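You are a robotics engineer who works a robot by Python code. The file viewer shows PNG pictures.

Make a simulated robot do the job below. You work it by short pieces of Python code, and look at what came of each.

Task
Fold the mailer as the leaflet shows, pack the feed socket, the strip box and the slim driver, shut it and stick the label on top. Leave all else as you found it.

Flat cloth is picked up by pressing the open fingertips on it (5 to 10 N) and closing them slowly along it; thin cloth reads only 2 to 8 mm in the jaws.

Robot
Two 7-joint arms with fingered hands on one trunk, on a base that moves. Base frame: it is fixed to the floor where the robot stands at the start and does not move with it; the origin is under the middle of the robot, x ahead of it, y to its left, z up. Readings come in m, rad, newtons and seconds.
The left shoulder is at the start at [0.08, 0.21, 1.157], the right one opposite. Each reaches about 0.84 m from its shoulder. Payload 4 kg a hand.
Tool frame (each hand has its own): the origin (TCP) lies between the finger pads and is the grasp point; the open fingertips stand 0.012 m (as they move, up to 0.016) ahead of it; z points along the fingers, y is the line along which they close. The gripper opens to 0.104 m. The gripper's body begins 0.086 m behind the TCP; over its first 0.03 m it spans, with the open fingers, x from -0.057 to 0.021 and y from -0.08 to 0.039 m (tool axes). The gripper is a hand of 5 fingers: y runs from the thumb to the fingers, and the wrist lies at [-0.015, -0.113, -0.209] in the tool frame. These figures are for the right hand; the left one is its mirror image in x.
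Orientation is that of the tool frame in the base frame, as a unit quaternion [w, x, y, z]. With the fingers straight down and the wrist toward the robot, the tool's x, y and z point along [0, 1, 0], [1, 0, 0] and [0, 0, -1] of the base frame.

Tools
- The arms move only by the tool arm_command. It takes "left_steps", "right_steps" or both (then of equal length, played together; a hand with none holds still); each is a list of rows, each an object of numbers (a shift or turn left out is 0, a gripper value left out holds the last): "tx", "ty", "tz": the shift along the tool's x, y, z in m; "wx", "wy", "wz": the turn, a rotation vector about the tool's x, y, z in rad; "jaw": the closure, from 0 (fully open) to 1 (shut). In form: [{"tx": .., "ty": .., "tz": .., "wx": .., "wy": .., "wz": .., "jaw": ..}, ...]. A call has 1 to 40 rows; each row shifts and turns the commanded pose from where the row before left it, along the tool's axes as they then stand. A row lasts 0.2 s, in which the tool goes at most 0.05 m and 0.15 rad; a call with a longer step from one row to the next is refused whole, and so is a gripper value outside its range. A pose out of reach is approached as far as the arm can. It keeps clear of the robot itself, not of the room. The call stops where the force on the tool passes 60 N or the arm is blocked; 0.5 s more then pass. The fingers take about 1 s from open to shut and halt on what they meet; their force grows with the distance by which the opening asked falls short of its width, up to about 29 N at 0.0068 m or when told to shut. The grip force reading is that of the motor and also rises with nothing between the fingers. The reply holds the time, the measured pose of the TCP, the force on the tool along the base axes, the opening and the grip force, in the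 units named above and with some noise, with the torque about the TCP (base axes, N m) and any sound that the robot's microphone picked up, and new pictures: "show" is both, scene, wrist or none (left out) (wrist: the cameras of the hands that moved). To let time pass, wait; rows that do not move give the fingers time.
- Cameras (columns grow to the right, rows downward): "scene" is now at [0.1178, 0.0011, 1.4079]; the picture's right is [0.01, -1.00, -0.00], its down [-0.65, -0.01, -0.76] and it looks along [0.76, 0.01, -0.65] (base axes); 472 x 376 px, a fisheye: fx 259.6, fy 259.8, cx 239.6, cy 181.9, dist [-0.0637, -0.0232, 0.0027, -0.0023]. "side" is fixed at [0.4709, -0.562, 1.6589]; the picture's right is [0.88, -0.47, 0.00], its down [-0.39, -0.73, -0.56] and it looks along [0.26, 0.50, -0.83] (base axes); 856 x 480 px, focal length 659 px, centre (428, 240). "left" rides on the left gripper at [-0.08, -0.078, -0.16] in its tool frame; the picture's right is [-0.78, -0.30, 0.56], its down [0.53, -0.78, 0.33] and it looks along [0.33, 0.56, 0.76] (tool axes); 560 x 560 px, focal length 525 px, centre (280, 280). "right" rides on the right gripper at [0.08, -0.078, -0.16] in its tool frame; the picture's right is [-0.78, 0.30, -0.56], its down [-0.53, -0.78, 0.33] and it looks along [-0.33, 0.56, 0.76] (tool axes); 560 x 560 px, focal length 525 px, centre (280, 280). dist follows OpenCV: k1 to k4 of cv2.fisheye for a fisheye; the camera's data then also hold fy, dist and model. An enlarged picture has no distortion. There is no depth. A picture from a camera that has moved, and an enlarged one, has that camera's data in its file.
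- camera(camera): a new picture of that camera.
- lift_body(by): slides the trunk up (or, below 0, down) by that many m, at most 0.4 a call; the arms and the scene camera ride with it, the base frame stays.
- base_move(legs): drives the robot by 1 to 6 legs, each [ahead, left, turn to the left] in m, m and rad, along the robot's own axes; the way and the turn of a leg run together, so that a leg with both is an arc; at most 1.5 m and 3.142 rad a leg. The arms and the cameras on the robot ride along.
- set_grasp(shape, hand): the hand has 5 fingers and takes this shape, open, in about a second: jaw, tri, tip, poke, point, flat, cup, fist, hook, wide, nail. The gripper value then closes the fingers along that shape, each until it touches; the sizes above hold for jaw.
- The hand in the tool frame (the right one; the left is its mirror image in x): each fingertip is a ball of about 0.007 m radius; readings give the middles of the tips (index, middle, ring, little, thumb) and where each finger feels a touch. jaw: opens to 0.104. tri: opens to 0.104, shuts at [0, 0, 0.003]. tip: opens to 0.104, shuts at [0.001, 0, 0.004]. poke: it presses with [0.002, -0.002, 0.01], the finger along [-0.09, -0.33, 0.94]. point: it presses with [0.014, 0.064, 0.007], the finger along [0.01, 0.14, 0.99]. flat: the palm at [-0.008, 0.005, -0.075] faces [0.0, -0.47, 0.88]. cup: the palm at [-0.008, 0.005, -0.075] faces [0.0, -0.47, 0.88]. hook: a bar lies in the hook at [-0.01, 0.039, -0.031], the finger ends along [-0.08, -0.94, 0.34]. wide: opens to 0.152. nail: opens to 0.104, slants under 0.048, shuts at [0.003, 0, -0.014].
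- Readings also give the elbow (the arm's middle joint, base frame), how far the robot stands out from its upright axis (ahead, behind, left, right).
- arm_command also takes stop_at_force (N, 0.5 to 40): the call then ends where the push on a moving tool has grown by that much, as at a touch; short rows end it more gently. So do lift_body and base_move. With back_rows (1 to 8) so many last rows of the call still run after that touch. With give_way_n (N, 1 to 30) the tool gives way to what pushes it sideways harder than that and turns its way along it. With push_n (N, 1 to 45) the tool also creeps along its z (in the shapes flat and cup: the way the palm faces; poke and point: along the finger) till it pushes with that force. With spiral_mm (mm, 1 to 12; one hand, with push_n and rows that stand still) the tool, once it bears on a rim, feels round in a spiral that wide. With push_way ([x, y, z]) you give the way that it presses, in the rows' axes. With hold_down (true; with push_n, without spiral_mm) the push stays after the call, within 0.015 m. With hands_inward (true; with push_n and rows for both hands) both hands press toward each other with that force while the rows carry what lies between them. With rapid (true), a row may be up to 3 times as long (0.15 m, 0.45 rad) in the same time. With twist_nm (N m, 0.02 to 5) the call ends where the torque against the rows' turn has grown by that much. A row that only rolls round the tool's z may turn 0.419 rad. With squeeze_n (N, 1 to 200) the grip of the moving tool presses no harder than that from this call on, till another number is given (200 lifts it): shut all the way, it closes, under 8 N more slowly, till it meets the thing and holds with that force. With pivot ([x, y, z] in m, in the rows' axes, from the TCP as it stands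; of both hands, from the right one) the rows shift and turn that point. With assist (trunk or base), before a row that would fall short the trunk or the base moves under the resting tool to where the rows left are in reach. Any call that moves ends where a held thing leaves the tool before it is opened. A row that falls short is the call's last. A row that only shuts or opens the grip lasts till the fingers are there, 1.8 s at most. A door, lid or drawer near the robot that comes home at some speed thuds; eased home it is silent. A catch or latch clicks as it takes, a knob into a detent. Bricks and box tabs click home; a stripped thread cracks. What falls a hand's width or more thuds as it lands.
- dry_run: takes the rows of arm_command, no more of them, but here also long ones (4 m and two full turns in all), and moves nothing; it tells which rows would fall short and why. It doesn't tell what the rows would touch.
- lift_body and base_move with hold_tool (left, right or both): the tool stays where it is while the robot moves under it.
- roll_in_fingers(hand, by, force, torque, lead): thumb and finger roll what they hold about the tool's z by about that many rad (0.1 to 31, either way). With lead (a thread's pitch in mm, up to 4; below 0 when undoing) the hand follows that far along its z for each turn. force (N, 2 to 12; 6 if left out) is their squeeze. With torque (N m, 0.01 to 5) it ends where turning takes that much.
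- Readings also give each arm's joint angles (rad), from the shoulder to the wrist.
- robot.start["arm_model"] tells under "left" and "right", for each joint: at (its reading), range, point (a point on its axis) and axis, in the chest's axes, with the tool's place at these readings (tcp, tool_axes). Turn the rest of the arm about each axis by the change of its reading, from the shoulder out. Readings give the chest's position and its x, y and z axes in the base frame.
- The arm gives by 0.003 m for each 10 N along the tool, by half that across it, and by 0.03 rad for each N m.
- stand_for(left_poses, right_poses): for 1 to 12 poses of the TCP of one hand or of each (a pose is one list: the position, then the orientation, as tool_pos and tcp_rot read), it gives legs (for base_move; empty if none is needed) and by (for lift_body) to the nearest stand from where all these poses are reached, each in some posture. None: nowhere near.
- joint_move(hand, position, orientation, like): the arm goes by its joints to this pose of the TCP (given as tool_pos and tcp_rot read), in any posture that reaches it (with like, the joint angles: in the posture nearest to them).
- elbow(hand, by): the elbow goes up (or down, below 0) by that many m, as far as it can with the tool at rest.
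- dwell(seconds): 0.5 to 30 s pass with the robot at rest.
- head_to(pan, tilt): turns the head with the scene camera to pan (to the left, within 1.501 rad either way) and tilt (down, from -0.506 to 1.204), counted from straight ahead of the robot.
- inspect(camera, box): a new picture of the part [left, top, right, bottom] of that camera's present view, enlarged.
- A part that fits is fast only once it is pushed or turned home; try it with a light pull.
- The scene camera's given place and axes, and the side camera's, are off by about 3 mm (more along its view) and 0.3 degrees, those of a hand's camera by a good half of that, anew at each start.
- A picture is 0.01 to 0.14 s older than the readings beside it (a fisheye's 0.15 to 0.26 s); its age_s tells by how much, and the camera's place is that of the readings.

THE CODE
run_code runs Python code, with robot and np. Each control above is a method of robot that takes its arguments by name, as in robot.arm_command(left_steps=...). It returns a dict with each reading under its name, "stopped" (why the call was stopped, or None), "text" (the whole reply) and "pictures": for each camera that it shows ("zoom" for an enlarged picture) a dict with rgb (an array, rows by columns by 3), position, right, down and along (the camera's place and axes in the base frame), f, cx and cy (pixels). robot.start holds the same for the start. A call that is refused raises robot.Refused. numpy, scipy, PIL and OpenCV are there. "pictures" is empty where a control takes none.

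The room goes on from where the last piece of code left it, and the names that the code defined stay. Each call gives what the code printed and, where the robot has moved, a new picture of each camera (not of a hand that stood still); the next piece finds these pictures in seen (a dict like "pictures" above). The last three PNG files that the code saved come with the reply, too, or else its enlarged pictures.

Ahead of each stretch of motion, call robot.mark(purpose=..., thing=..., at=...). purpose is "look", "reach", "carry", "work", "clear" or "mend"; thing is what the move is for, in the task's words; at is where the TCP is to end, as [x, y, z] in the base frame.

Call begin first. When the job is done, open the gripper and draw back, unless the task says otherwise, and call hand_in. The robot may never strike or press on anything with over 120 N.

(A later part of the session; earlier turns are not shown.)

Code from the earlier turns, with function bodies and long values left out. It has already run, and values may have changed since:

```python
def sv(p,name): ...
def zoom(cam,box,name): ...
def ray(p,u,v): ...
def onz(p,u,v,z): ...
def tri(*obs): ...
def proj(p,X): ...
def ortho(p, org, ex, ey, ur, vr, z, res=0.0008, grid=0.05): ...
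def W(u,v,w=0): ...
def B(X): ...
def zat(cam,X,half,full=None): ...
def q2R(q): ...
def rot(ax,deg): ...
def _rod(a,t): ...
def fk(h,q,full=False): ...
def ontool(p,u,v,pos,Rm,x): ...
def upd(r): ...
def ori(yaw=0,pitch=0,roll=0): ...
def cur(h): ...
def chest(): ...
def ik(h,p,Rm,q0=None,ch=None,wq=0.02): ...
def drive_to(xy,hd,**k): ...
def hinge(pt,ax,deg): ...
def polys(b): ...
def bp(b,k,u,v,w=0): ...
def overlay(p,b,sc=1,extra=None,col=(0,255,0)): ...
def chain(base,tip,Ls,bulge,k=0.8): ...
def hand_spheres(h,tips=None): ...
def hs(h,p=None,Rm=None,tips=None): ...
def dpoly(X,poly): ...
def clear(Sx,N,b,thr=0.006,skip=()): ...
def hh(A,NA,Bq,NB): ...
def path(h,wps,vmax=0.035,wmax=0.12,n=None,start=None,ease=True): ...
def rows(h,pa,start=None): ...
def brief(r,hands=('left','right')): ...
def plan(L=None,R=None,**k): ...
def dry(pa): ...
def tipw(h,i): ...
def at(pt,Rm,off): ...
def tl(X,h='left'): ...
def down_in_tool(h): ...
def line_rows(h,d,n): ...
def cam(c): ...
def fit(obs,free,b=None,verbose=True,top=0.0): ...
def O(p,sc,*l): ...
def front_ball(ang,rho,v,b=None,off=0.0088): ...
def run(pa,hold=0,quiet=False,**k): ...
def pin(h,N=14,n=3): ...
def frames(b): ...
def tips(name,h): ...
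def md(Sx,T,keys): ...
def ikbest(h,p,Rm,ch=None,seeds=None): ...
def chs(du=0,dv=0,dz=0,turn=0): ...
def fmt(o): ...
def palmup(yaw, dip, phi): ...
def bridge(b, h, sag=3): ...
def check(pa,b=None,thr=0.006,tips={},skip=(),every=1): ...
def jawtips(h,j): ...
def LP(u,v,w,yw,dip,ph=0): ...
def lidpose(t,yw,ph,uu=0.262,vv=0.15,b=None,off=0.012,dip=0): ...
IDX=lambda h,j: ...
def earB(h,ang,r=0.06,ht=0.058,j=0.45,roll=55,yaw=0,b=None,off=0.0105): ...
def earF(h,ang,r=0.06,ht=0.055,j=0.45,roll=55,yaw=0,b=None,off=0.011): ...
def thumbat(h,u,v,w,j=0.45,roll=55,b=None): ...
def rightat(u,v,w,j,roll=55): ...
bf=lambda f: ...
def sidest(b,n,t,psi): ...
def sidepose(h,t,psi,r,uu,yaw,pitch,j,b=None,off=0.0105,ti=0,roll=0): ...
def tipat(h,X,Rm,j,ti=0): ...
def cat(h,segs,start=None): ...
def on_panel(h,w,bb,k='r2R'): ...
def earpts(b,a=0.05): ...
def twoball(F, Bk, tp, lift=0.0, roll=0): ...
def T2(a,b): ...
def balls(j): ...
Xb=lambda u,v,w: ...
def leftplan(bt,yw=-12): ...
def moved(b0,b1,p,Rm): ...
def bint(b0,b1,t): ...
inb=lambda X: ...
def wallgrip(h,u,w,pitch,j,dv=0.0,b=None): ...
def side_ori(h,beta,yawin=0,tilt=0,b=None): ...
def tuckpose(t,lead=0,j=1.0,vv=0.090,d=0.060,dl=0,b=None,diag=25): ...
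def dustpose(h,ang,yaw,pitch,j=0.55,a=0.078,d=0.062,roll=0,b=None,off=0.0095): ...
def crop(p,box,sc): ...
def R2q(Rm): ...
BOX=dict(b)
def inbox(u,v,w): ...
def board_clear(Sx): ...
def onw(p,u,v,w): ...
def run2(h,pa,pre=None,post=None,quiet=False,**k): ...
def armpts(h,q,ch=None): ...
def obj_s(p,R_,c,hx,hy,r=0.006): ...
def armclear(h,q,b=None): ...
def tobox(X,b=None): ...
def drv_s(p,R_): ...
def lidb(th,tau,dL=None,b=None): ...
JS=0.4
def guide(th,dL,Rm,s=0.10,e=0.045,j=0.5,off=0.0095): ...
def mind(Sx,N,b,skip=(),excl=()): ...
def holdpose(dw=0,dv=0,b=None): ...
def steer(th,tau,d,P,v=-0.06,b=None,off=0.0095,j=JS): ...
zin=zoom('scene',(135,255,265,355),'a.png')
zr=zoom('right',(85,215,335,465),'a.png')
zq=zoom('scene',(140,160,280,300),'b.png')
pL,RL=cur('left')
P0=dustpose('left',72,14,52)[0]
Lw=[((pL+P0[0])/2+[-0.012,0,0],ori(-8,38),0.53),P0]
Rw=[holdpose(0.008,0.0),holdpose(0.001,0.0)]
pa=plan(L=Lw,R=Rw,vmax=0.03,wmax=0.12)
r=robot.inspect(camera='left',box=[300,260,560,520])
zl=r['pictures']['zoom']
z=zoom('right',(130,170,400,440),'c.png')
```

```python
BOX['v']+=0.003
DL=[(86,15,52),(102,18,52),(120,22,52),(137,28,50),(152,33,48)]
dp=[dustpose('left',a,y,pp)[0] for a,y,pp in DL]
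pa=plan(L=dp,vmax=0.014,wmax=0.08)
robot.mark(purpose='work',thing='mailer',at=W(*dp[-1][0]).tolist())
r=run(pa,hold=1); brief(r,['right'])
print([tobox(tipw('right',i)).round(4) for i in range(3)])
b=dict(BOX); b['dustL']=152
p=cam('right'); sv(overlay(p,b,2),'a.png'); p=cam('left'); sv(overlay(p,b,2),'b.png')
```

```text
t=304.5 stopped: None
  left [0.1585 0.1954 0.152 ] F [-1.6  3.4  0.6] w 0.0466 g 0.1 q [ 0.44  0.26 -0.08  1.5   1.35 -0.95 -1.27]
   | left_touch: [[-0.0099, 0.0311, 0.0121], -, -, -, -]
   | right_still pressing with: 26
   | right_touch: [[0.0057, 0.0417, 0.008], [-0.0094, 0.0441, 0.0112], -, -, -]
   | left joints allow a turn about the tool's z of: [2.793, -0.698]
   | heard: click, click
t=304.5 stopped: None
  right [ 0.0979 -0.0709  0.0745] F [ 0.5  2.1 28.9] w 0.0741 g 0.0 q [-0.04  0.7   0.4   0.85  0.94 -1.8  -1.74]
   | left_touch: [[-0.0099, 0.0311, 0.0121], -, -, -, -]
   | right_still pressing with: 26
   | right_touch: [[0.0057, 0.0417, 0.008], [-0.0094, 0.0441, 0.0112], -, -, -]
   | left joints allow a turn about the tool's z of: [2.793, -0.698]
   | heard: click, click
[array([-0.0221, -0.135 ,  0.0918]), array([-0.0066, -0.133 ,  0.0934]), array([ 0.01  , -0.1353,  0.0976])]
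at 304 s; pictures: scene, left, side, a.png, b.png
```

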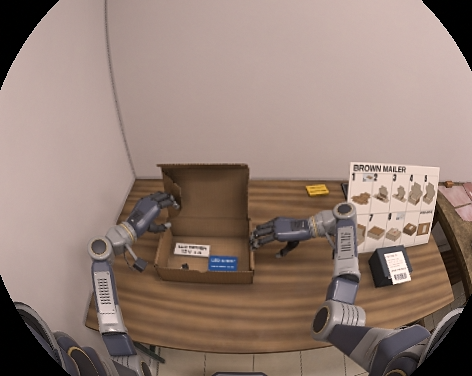

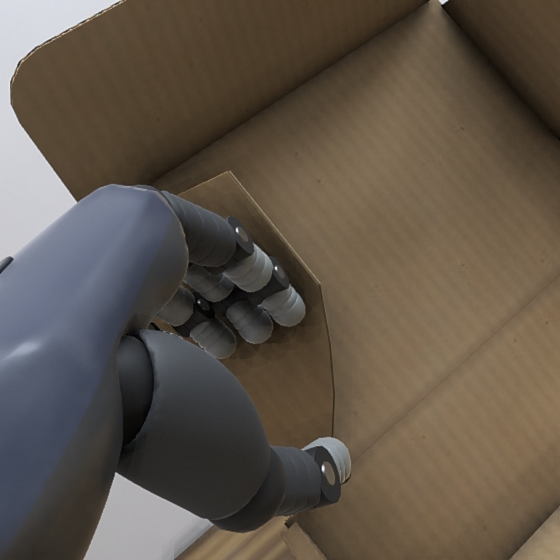

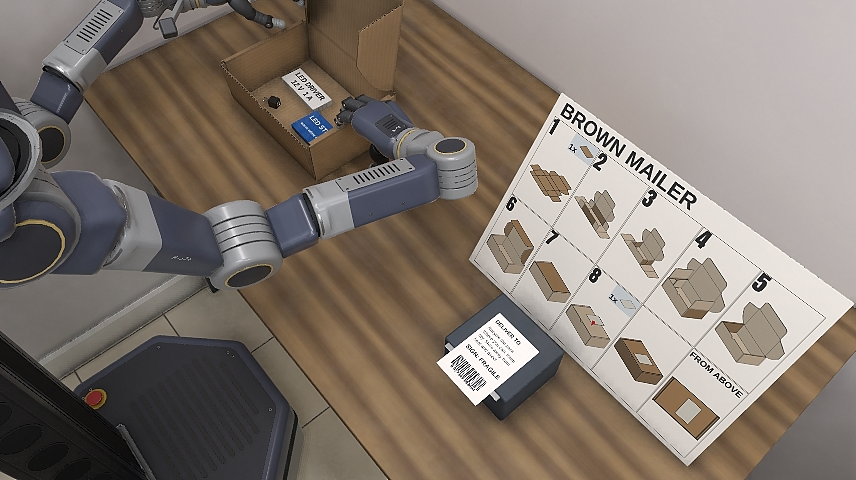

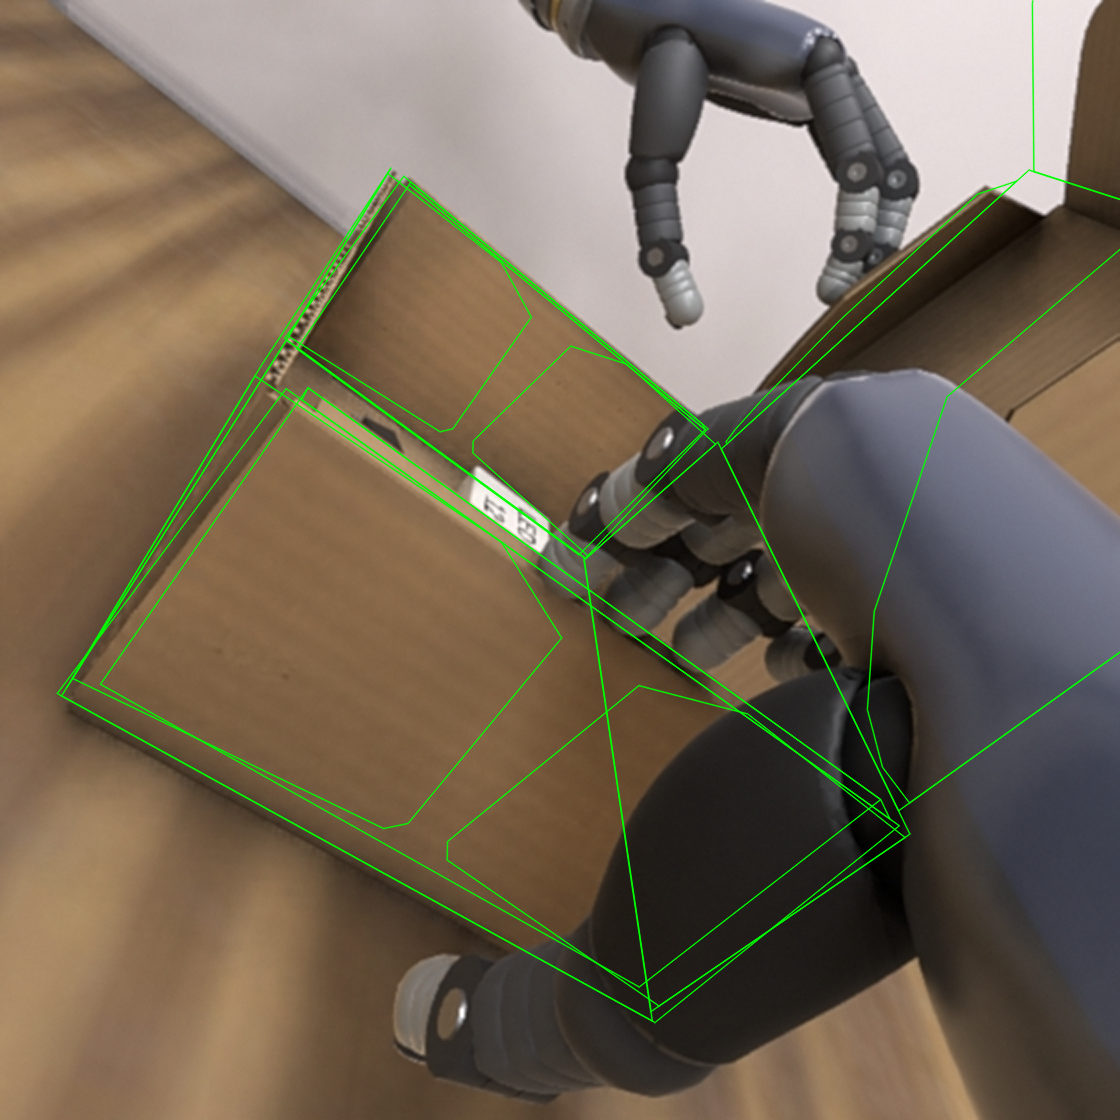

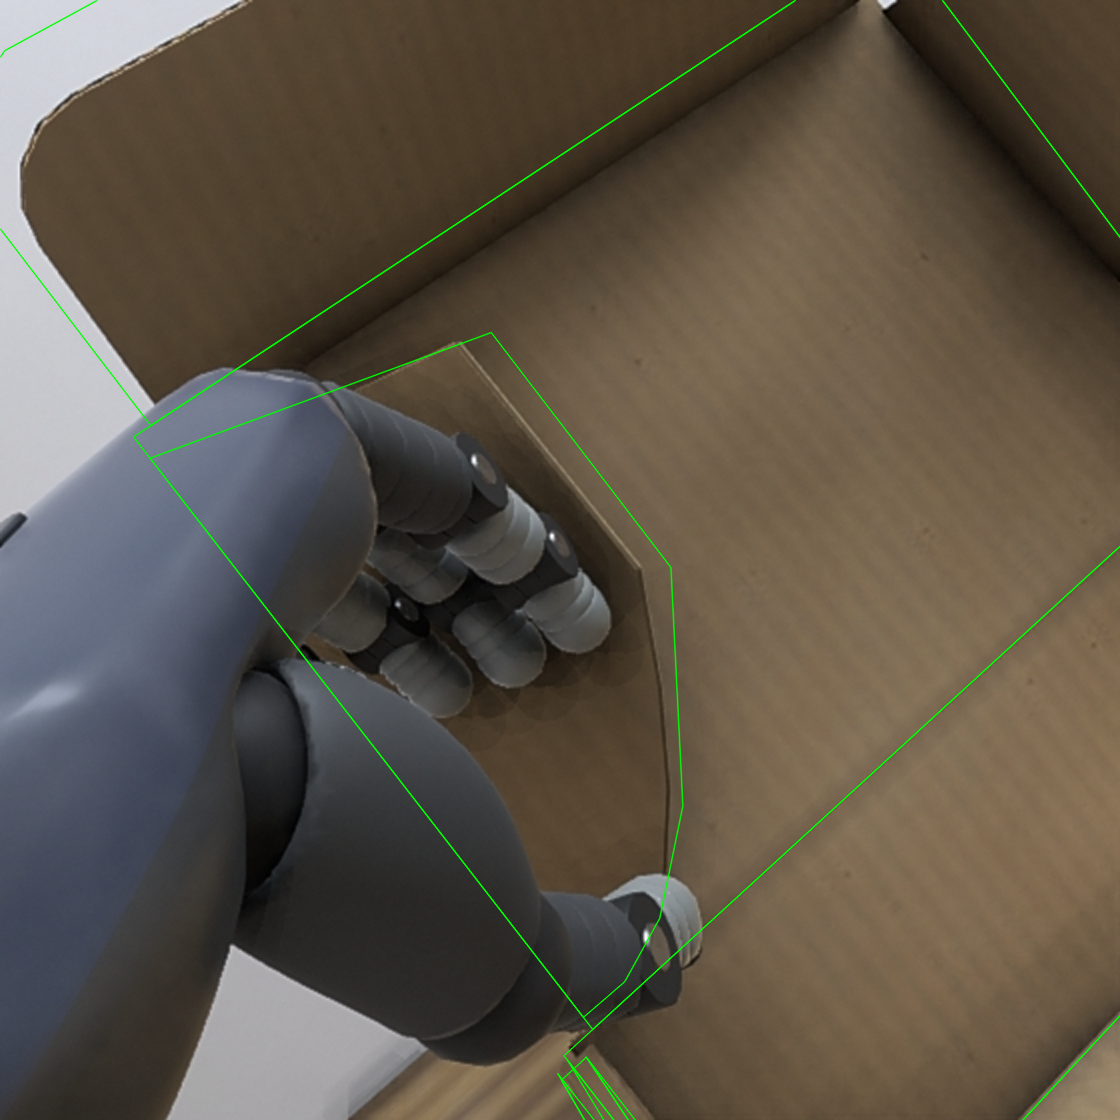

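```python
za=zoom('right',(130,70,380,320),'a.png')
zb2=zoom('scene',(145,195,265,295),'b.png')
zc=zoom('side',(215,20,405,185),'c.png')
pr=cam('right'); pl=cam('left')
obs=[(pr,1065/2,208/2,'lid',(0.343,0.1225)),(pr,988/2,187/2,'dustL',(0.309,0.2015)),(pl,458/2,343/2,'dustL',(0.309,0.2015)),(pl,640/2,568/2,'dustL',(0.248,0.2015)),(pl,870/2,2/2,'lid',(0.343,-0.1225))]
b=fit(obs,['lid','dustL'],b)
```

```text
{'lid': -6.376, 'dustL': 141.6555} res mm [-4.9  1.4  0.9  1.9 -3.1 -0.1 -2.4 -0.2 -3.5 -4. ]
at 304 s; pictures: a.png, b.png, c.png
```

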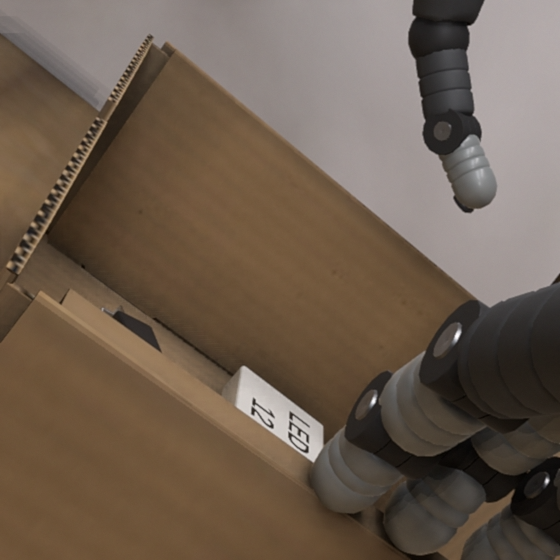

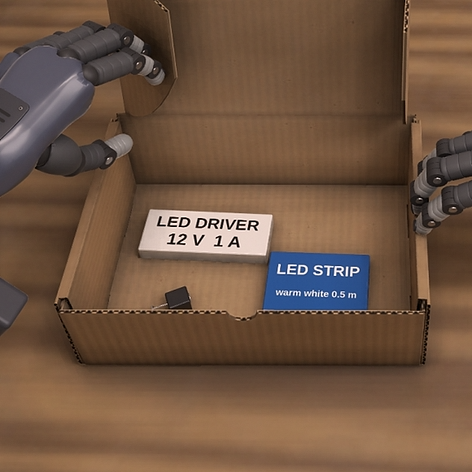

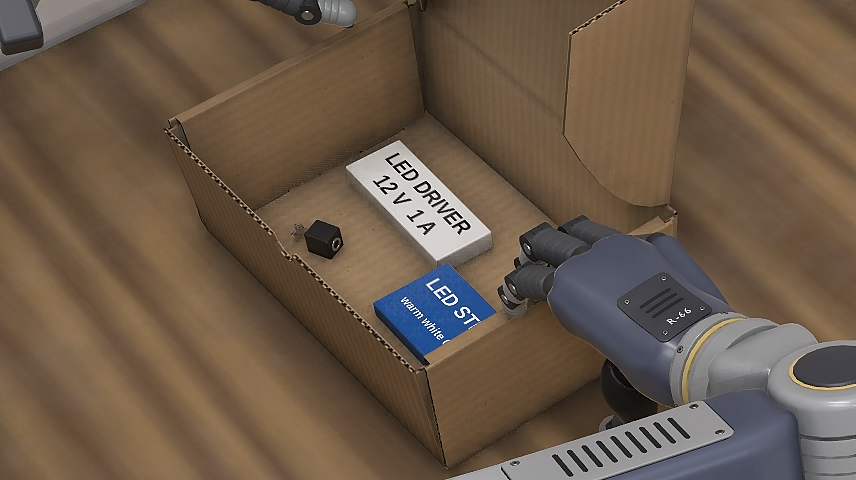

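```python
BOX['dustL']=96; BOX['dustR']=97
C0=steer(-4.4,57,0.044,35); Pre=(C0[0]-0.045*C0[1][:,2],C0[1],JS)
Lw=[dustpose('left',135,28,50,d=0.064)[0],dustpose('left',112,22,50,d=0.07)[0],dustpose('left',102,18,48,d=0.10)[0],(np.array([0.07,0.165,0.215]),ori(-10,43),0.5),(np.array([0.075,0.085,0.30]),ori(-3,37),0.43),Pre]
pa={'left':cat('left',[(Lw[:3],0.02),(Lw[3:],0.036)])}
check(pa,thr=0.02,skip=('table','base')); dry(pa)
```

```text
0 ('l', [0.142, 0.204, 0.149], ['dustL/mid1:-10']) idx3-ring2:217 
1 ('l', [0.13, 0.219, 0.15], ['dustL/mid2:-5']) idx3-ring2:232 
2 ('l', [0.114, 0.224, 0.152], ['dustL/idx3:-1']) idx3-ring2:237 
3 ('l', [0.094, 0.226, 0.154], ['dustL/mid3:13']) idx3-ring2:239 
4 ('l', [0.081, 0.202, 0.177], []) idx3-ring2:225 
5 ('l', [0.072, 0.179, 0.201], []) idx3-ring2:215 
6 ('l', [0.07, 0.155, 0.226], []) th3-idx2:202 
7 ('l', [0.071, 0.131, 0.256], []) th3-idx1:194 
8 ('l', [0.072, 0.107, 0.284], []) th3-idx1:188 
9 ('l', [0.075, 0.085, 0.3], []) th3-idx1:183 
10 ('l', [0.095, 0.065, 0.307], []) th3-idx1:172 
11 ('l', [0.133, 0.048, 0.31], ['tuck/mid3:18']) th3-ring1:161 
dry: every row is in reach
left fingertips at the last pose, as now bent (base frame): [[0.752, 0.263, 1.104], [0.749, 0.279, 1.105], [0.744, 0.296, 1.108], [0.735, 0.309, 1.12], [0.701, 0.257, 1.07]]
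at 304 s; pictures: scene, side
```

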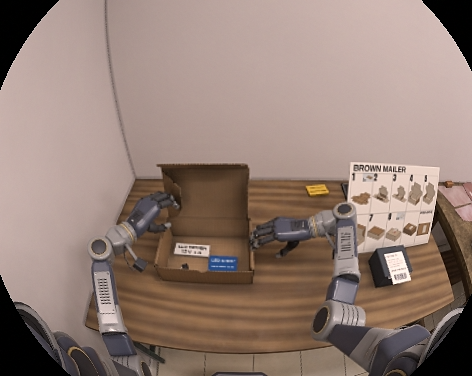

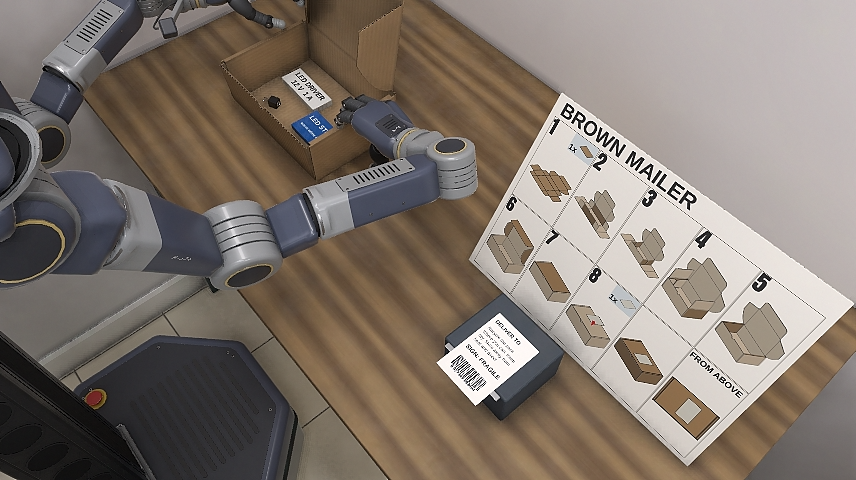

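```python
robot.mark(purpose='reach',thing='mailer lid',at=W(*C0[0]).tolist())
r=run(pa); brief(r,['right'])
zq=zoom('scene',(140,150,290,300),'c.png'); sv(overlay(zq,BOX,2),'a.png')
pr=cam('right'); sv(overlay(pr,BOX,2),'b.png'); pl=cam('left'); sv(overlay(pl,BOX,2),'c.png')
```

```text
t=307.9 stopped: None
  left [0.1359 0.0454 0.3107] F [ 1.5 -0.   0. ] w 0.0619 g 0.1 q [-0.08  0.64 -0.52  1.91 -0.37 -1.41  0.54]
   | right_still pressing with: 26
   | right_touch: [[0.0058, 0.0406, 0.0079], [-0.0091, 0.0434, 0.0103], -, -, -]
   | left joints allow a turn about the tool's z of: [4.189, -3.142]
t=307.9 stopped: None
  right [ 0.0977 -0.0706  0.0748] F [-0.7  4.  26.1] w 0.0738 g 0.0 q [-0.04  0.7   0.4   0.86  0.94 -1.8  -1.73]
   | right_still pressing with: 26
   | right_touch: [[0.0058, 0.0406, 0.0079], [-0.0091, 0.0434, 0.0103], -, -, -]
   | left joints allow a turn about the tool's z of: [4.189, -3.142]
at 308 s; pictures: scene, left, side, a.png, b.png, c.png
```

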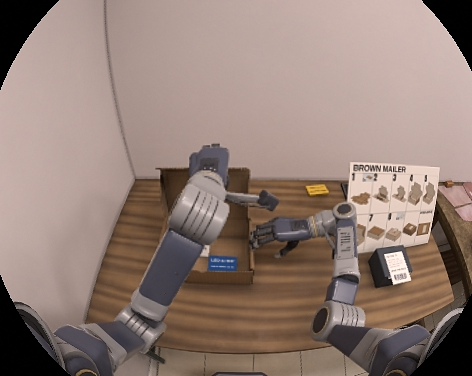

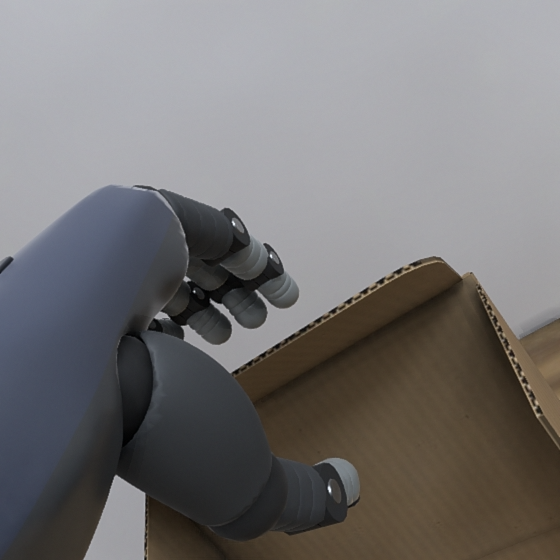

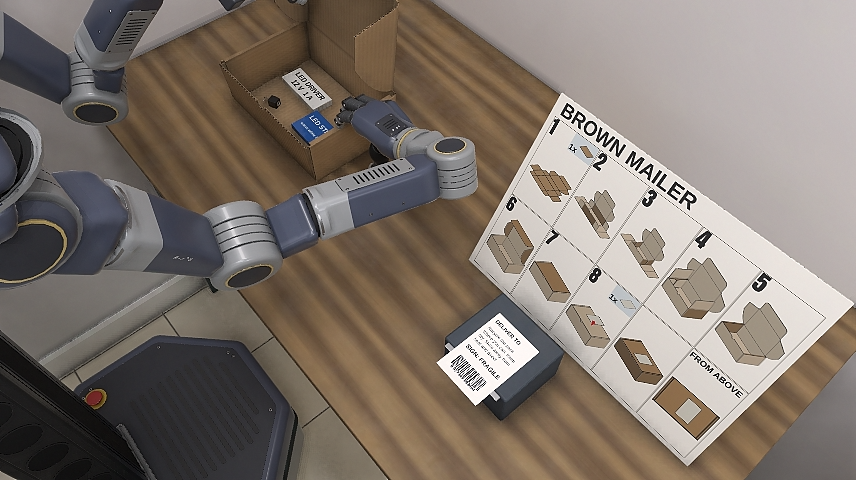

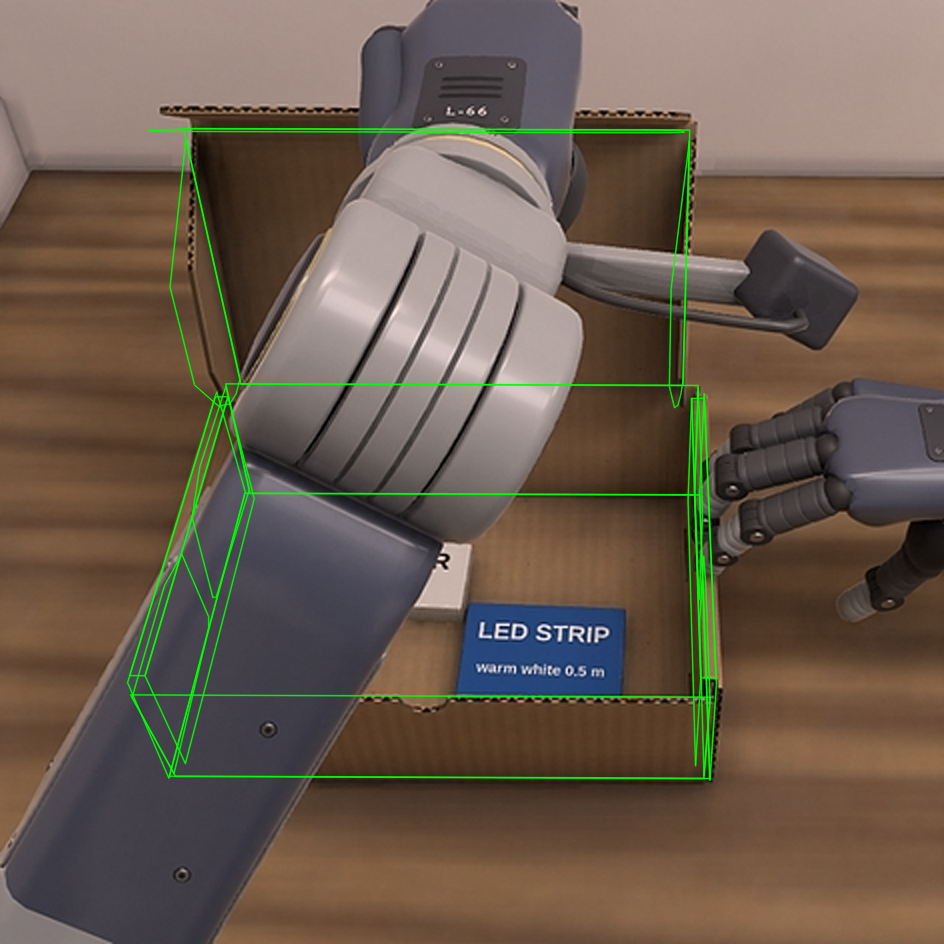

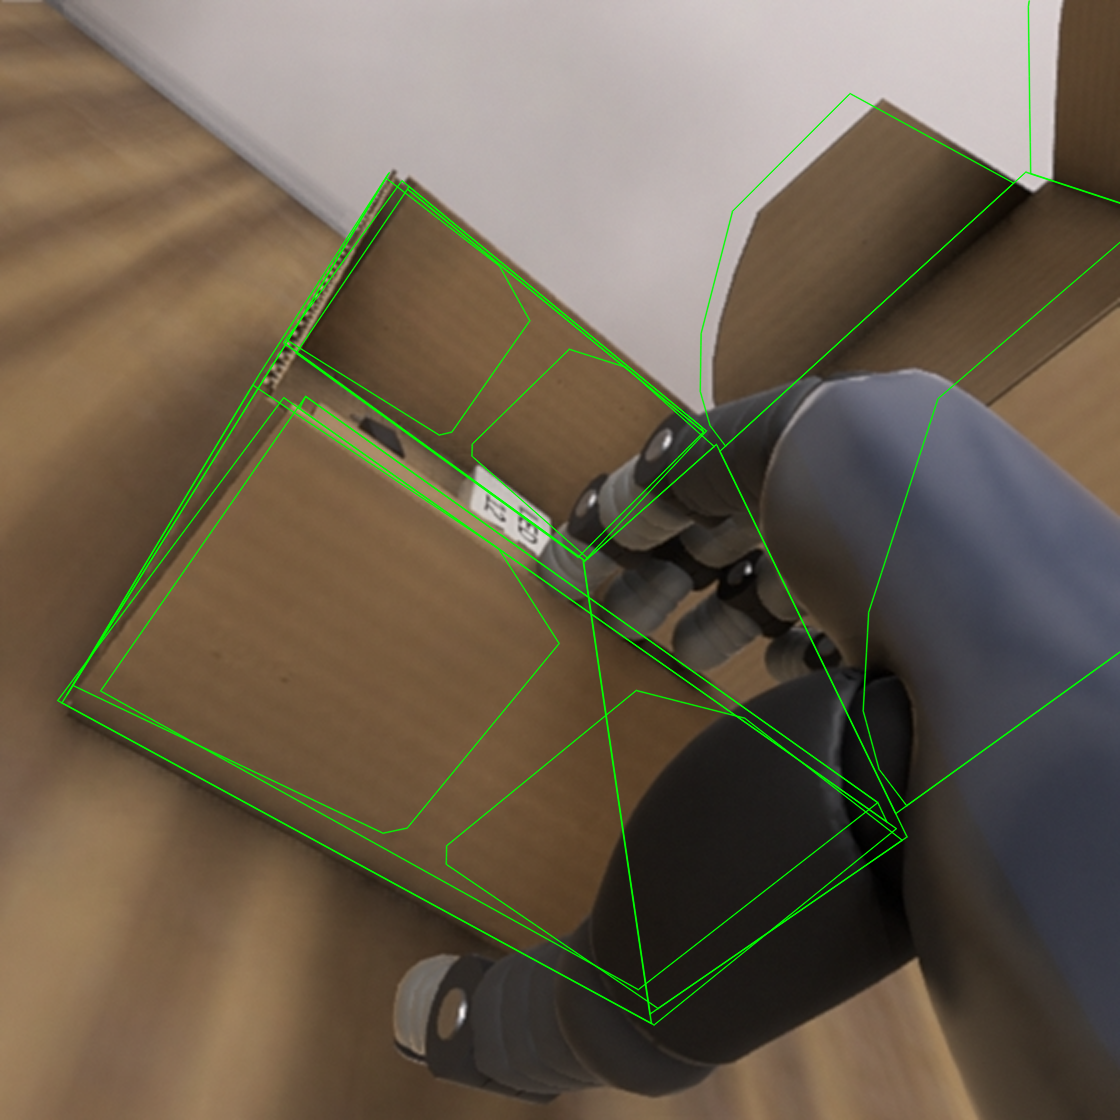

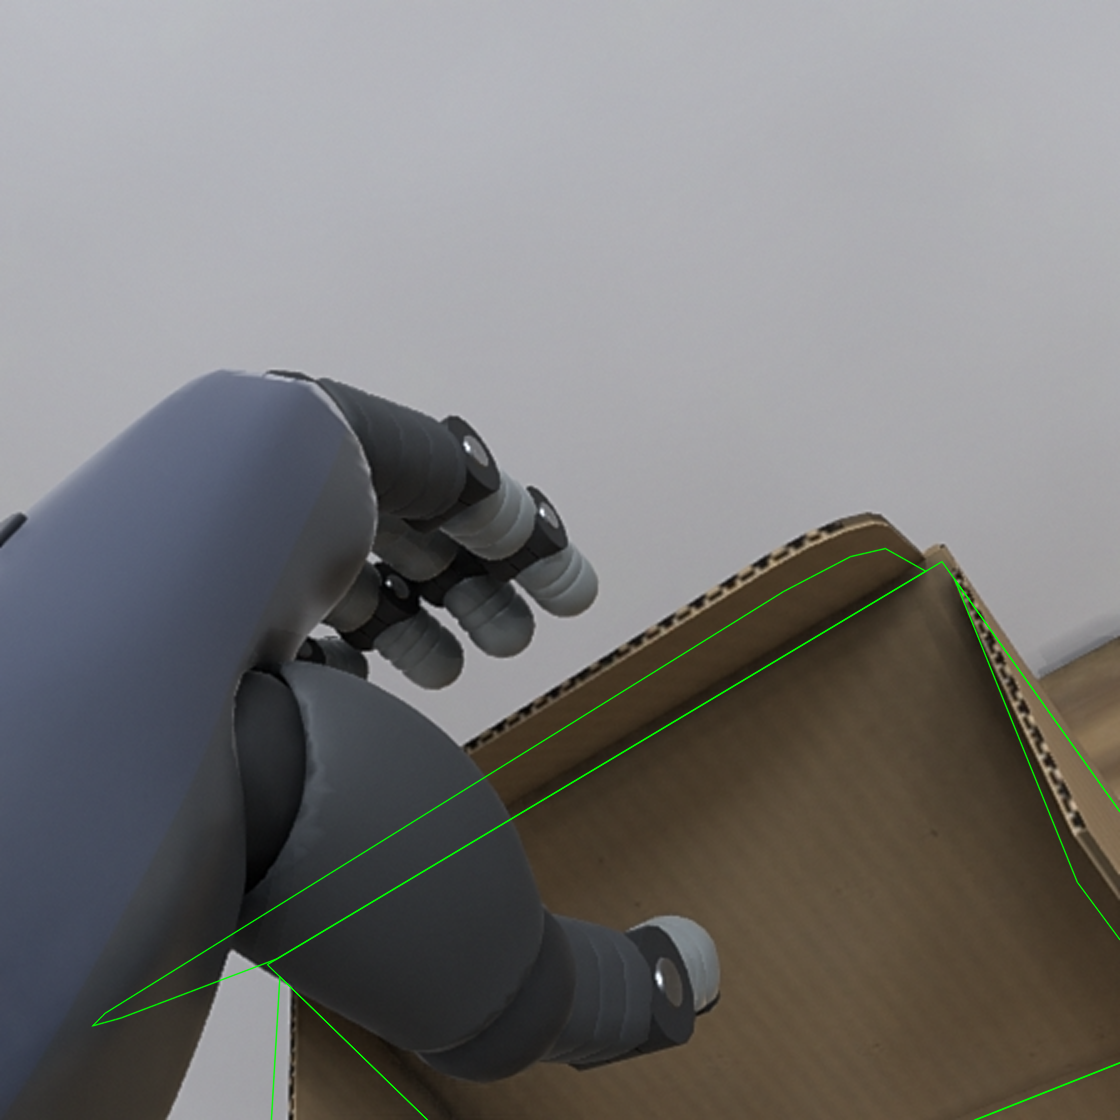

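```python
obs=[(pr,1052/2,180/2,'lid',(0.343,0.1225)),(pr,882/2,100/2,'dustL',(0.309,0.2015)),(pr,758/2,213/2,'dustL',(0.248,0.2015)),(pr,68/2,712/2,'base',(-0.0875,-0.135,-0.002)),(pr,393/2,171/2,'front',(-0.1745,0.131)),(pr,266/2,385/2,'front',(-0.1745,-0.131)),
(pl,940/2,553/2,'lid',(0.343,-0.1225)),(pl,1078/2,830/2,'dustR',(0.309,-0.2015)),(pl,838/2,524/2,'tuck',(0.424,-0.1)),
(zq,190/2,268/2,'dustL',(0.309,0.2015)),(zq,162/2,110/2,'tuck',(0.405,0.118)),(zq,692/2,118/2,'tuck',(0.405,-0.118)),(zq,718/2,703/2,'front',(-0.1745,-0.131)),(zq,712/2,784/2,'base',(-0.0875,-0.135,-0.002))]
b=fit(obs,['u','v','yaw','front','back','lid','dustR','dustL','tuck'],BOX)
b2=fit(obs,['u','v','yaw','front','lid','dustR','dustL','tuck'],BOX)
sv(overlay(pr,b2,2),'a.png'); sv(overlay(pl,b2,2),'b.png')
```

```text
{'u': 0.1166, 'v': 0.0984, 'yaw': -0.1853, 'front': 83.993, 'back': 87.9219, 'lid': -5.9611, 'dustR': 96.1377, 'dustL': 99.3131, 'tuck': 58.5376} res mm [-3.8  5.5 -0.8  0.8 -1.9  0.2 -3.4  2.1 -0.5  2.7 -2.6 -1.4  3.4 -3.2  0.4  1.  -9.4  5.   0.6 -0.5  0.9  1.2  0.5 -0.4 -0.9 -2.   2.8 -2.5]
{'u': 0.1151, 'v': 0.0984, 'yaw': 0.0338, 'front': 84.8586, 'lid': -1.7876, 'dustR': 96.15, 'dustL': 98.6925, 'tuck': 58.1132} res mm [-3.7  5.8 -1.7  2.4 -1.9  2.3 -4.6  1.8 -1.   2.1 -2.3 -1.2  2.7 -3.6  0.3  0.7 -9.4  5.1  0.1 -0.1  0.8  1.5  0.3 -0.7 -0.5 -2.4  3.2 -1.5]
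at 308 s; pictures: a.png, b.png
```

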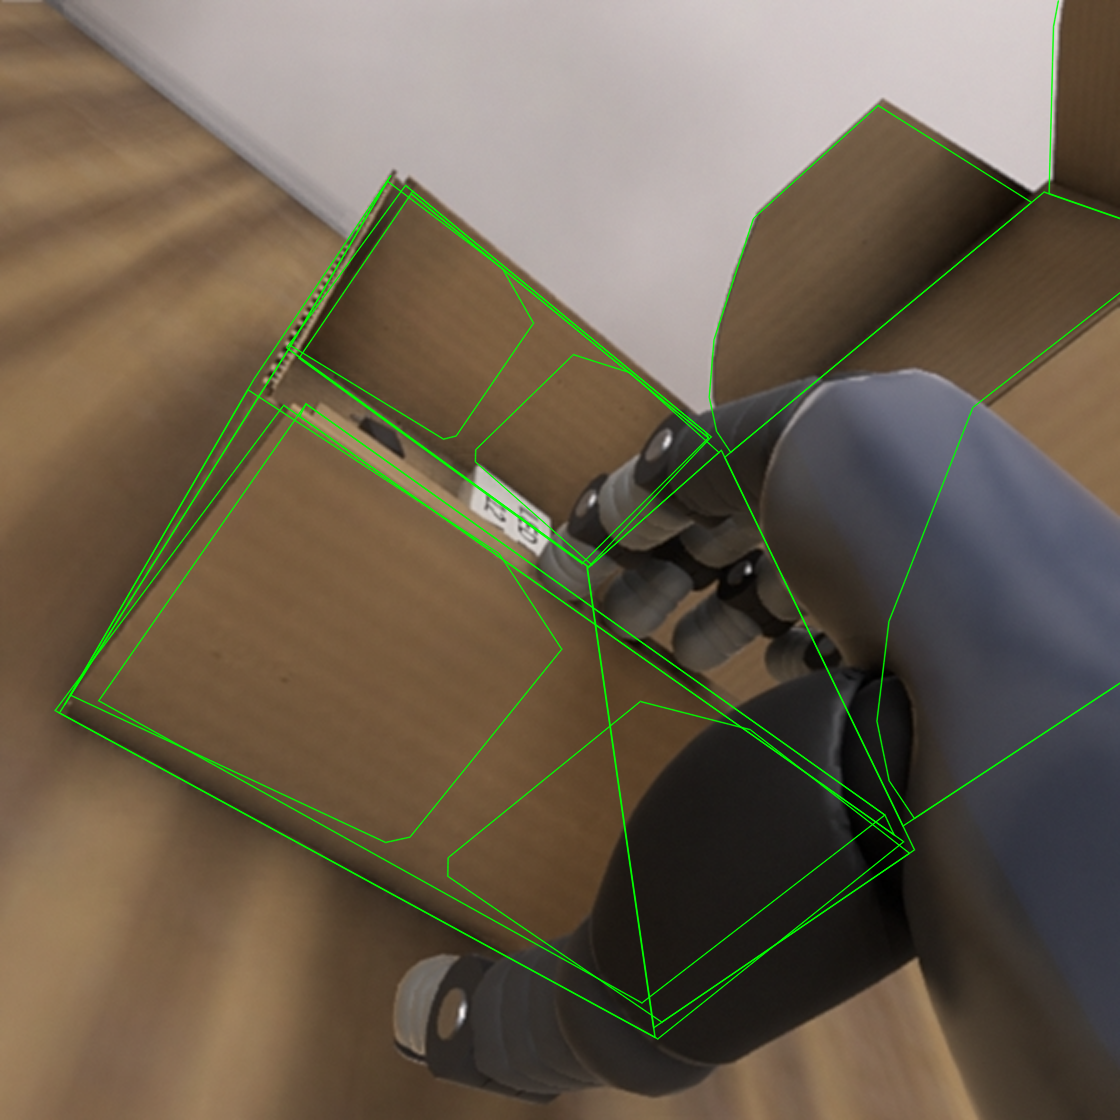

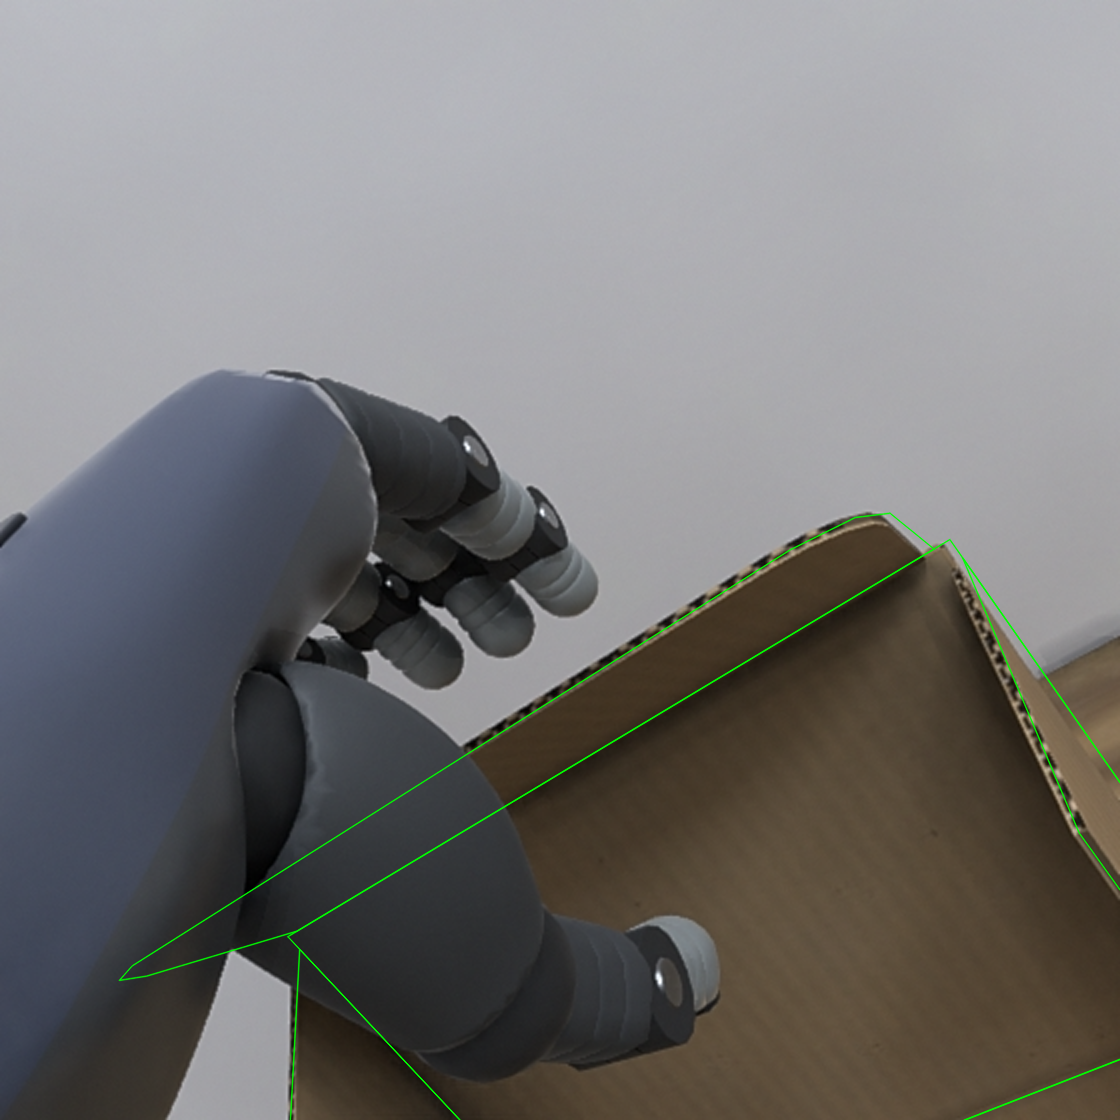

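```python
BOX=dict(b2)
print('driver top',[tobox(onw(zin,*q,0.0165)).round(4) for q in [(165,168),(153,217),(284,174),(277,224)]])
print('left floor edge',[tobox(onw(zin,*q,0.002)).round(4) for q in [(155,134),(135,215),(108,328)]])
print('strip',[tobox(onw(zin,*q,0.014)).round(4) for q in [(281,219),(379,222),(376,298),(271,294)]])
bc=lidb(90,90)
for nm,pts in (('dustL',[(0.248,0.2015),(0.309,0.2015),(0.337,0.1225)]),('dustR',[(0.248,-0.2015),(0.309,-0.2015)]),('tuck',[(0.424,0.1),(0.405,0.118)])):
    print(nm,[tobox(bp(bc,nm,*q)).round(4) for q in pts])
```

```text
driver top [array([0.0428, 0.1074, 0.0145]), array([0.0014, 0.1074, 0.0145]), array([ 0.0386, -0.0026,  0.0145]), array([-0.0031, -0.0017,  0.0145])]
left floor edge [array([0.0807, 0.1298, 0.    ]), array([0.008 , 0.1285, 0.    ]), array([-0.0755,  0.1262,  0.    ])]
strip [array([ 0.0018, -0.0043,  0.012 ]), array([ 0.0003, -0.0901,  0.012 ]), array([-0.056 , -0.0887,  0.012 ]), array([-0.0542, -0.0032,  0.012 ])]
dustL [array([0.0112, 0.1106, 0.0089]), array([-0.0498,  0.1106,  0.0089]), array([-0.0778,  0.1225,  0.087 ])]
dustR [array([ 0.0112, -0.114 ,  0.0085]), array([-0.0498, -0.114 ,  0.0085])]
tuck [array([-0.0838,  0.1   ,  0.006 ]), array([-0.0838,  0.118 ,  0.025 ])]
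at 308 s; pictures: none, as the robot has not moved
```

```python
def lidb(th,tau,dL=None,b=None):
    b=dict(b or BOX); b['back']=float(np.interp(th,[-7.2,10],[84.6,90.5])); b['lid']=th+90-b['back']; b['tuck']=tau
    if dL is not None: b['dustL']=dL
    return b
S1=[(-7.2,58,0.044,35),(-6,74,0.042,35),(-2,87,0.040,35),(6,89,0.039,36),(16,88,0.038,37)]
ws=[steer(*s) for s in S1]
pa={'left':cat('left',[([ws[0]],0.018),(ws[1:],0.012)])}
for q in pa['left']: print(q[0].round(4))
robot.mark(purpose='work',thing='mailer lid',at=W(*ws[-1][0]).tolist())
r=run(pa,hold=2); brief(r,['right'])
bb=lidb(*S1[-1][:2])
pr=cam('right'); sv(overlay(pr,bb,2),'a.png'); pl=cam('left'); sv(overlay(pl,bb,2),'b.png')
```

```text
[0.147  0.0451 0.2983]
[0.1581 0.0448 0.286 ]
[0.1692 0.0444 0.2736]
[0.1612 0.0444 0.2662]
[0.1525 0.0444 0.2597]
[0.1431 0.0444 0.2542]
[0.1331 0.0444 0.2504]
[0.1225 0.0444 0.2477]
[0.112  0.0444 0.2447]
[0.1018 0.0444 0.241 ]
[0.0918 0.0444 0.2369]
[0.0818 0.0444 0.2325]
t=310.8 stopped: None
  left [0.0818 0.046  0.233 ] F [-0.2  0.2  3.3] w 0.0622 g 0.0 q [-0.06  0.25 -0.6   2.04 -0.64 -1.18  0.63]
   | left_mean force: [0.57, 0.34, 3.42]
   | left_touch: [-, [0.0101, 0.038, 0.0116], -, -, -]
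   | right_mean force: [-1.71, 5.0, 25.36]
   | right_still pressing with: 26
   | right_touch: [[0.0063, 0.0405, 0.0076], [-0.0086, 0.0432, 0.0114], -, -, -]
   | left joints allow a turn about the tool's z of: [4.712, -3.316]
t=310.8 stopped: None
  right [ 0.0994 -0.0701  0.0749] F [-0.7  5.5 25.2] w 0.0734 g 0.1 q [-0.05  0.7   0.4   0.86  0.94 -1.8  -1.73]
   | left_mean force: [0.57, 0.34, 3.42]
   | left_touch: [-, [0.0101, 0.038, 0.0116], -, -, -]
   | right_mean force: [-1.71, 5.0, 25.36]
   | right_still pressing with: 26
   | right_touch: [[0.0063, 0.0405, 0.0076], [-0.0086, 0.0432, 0.0114], -, -, -]
   | left joints allow a turn about the tool's z of: [4.712, -3.316]
at 311 s; pictures: scene, left, side, a.png, b.png
```

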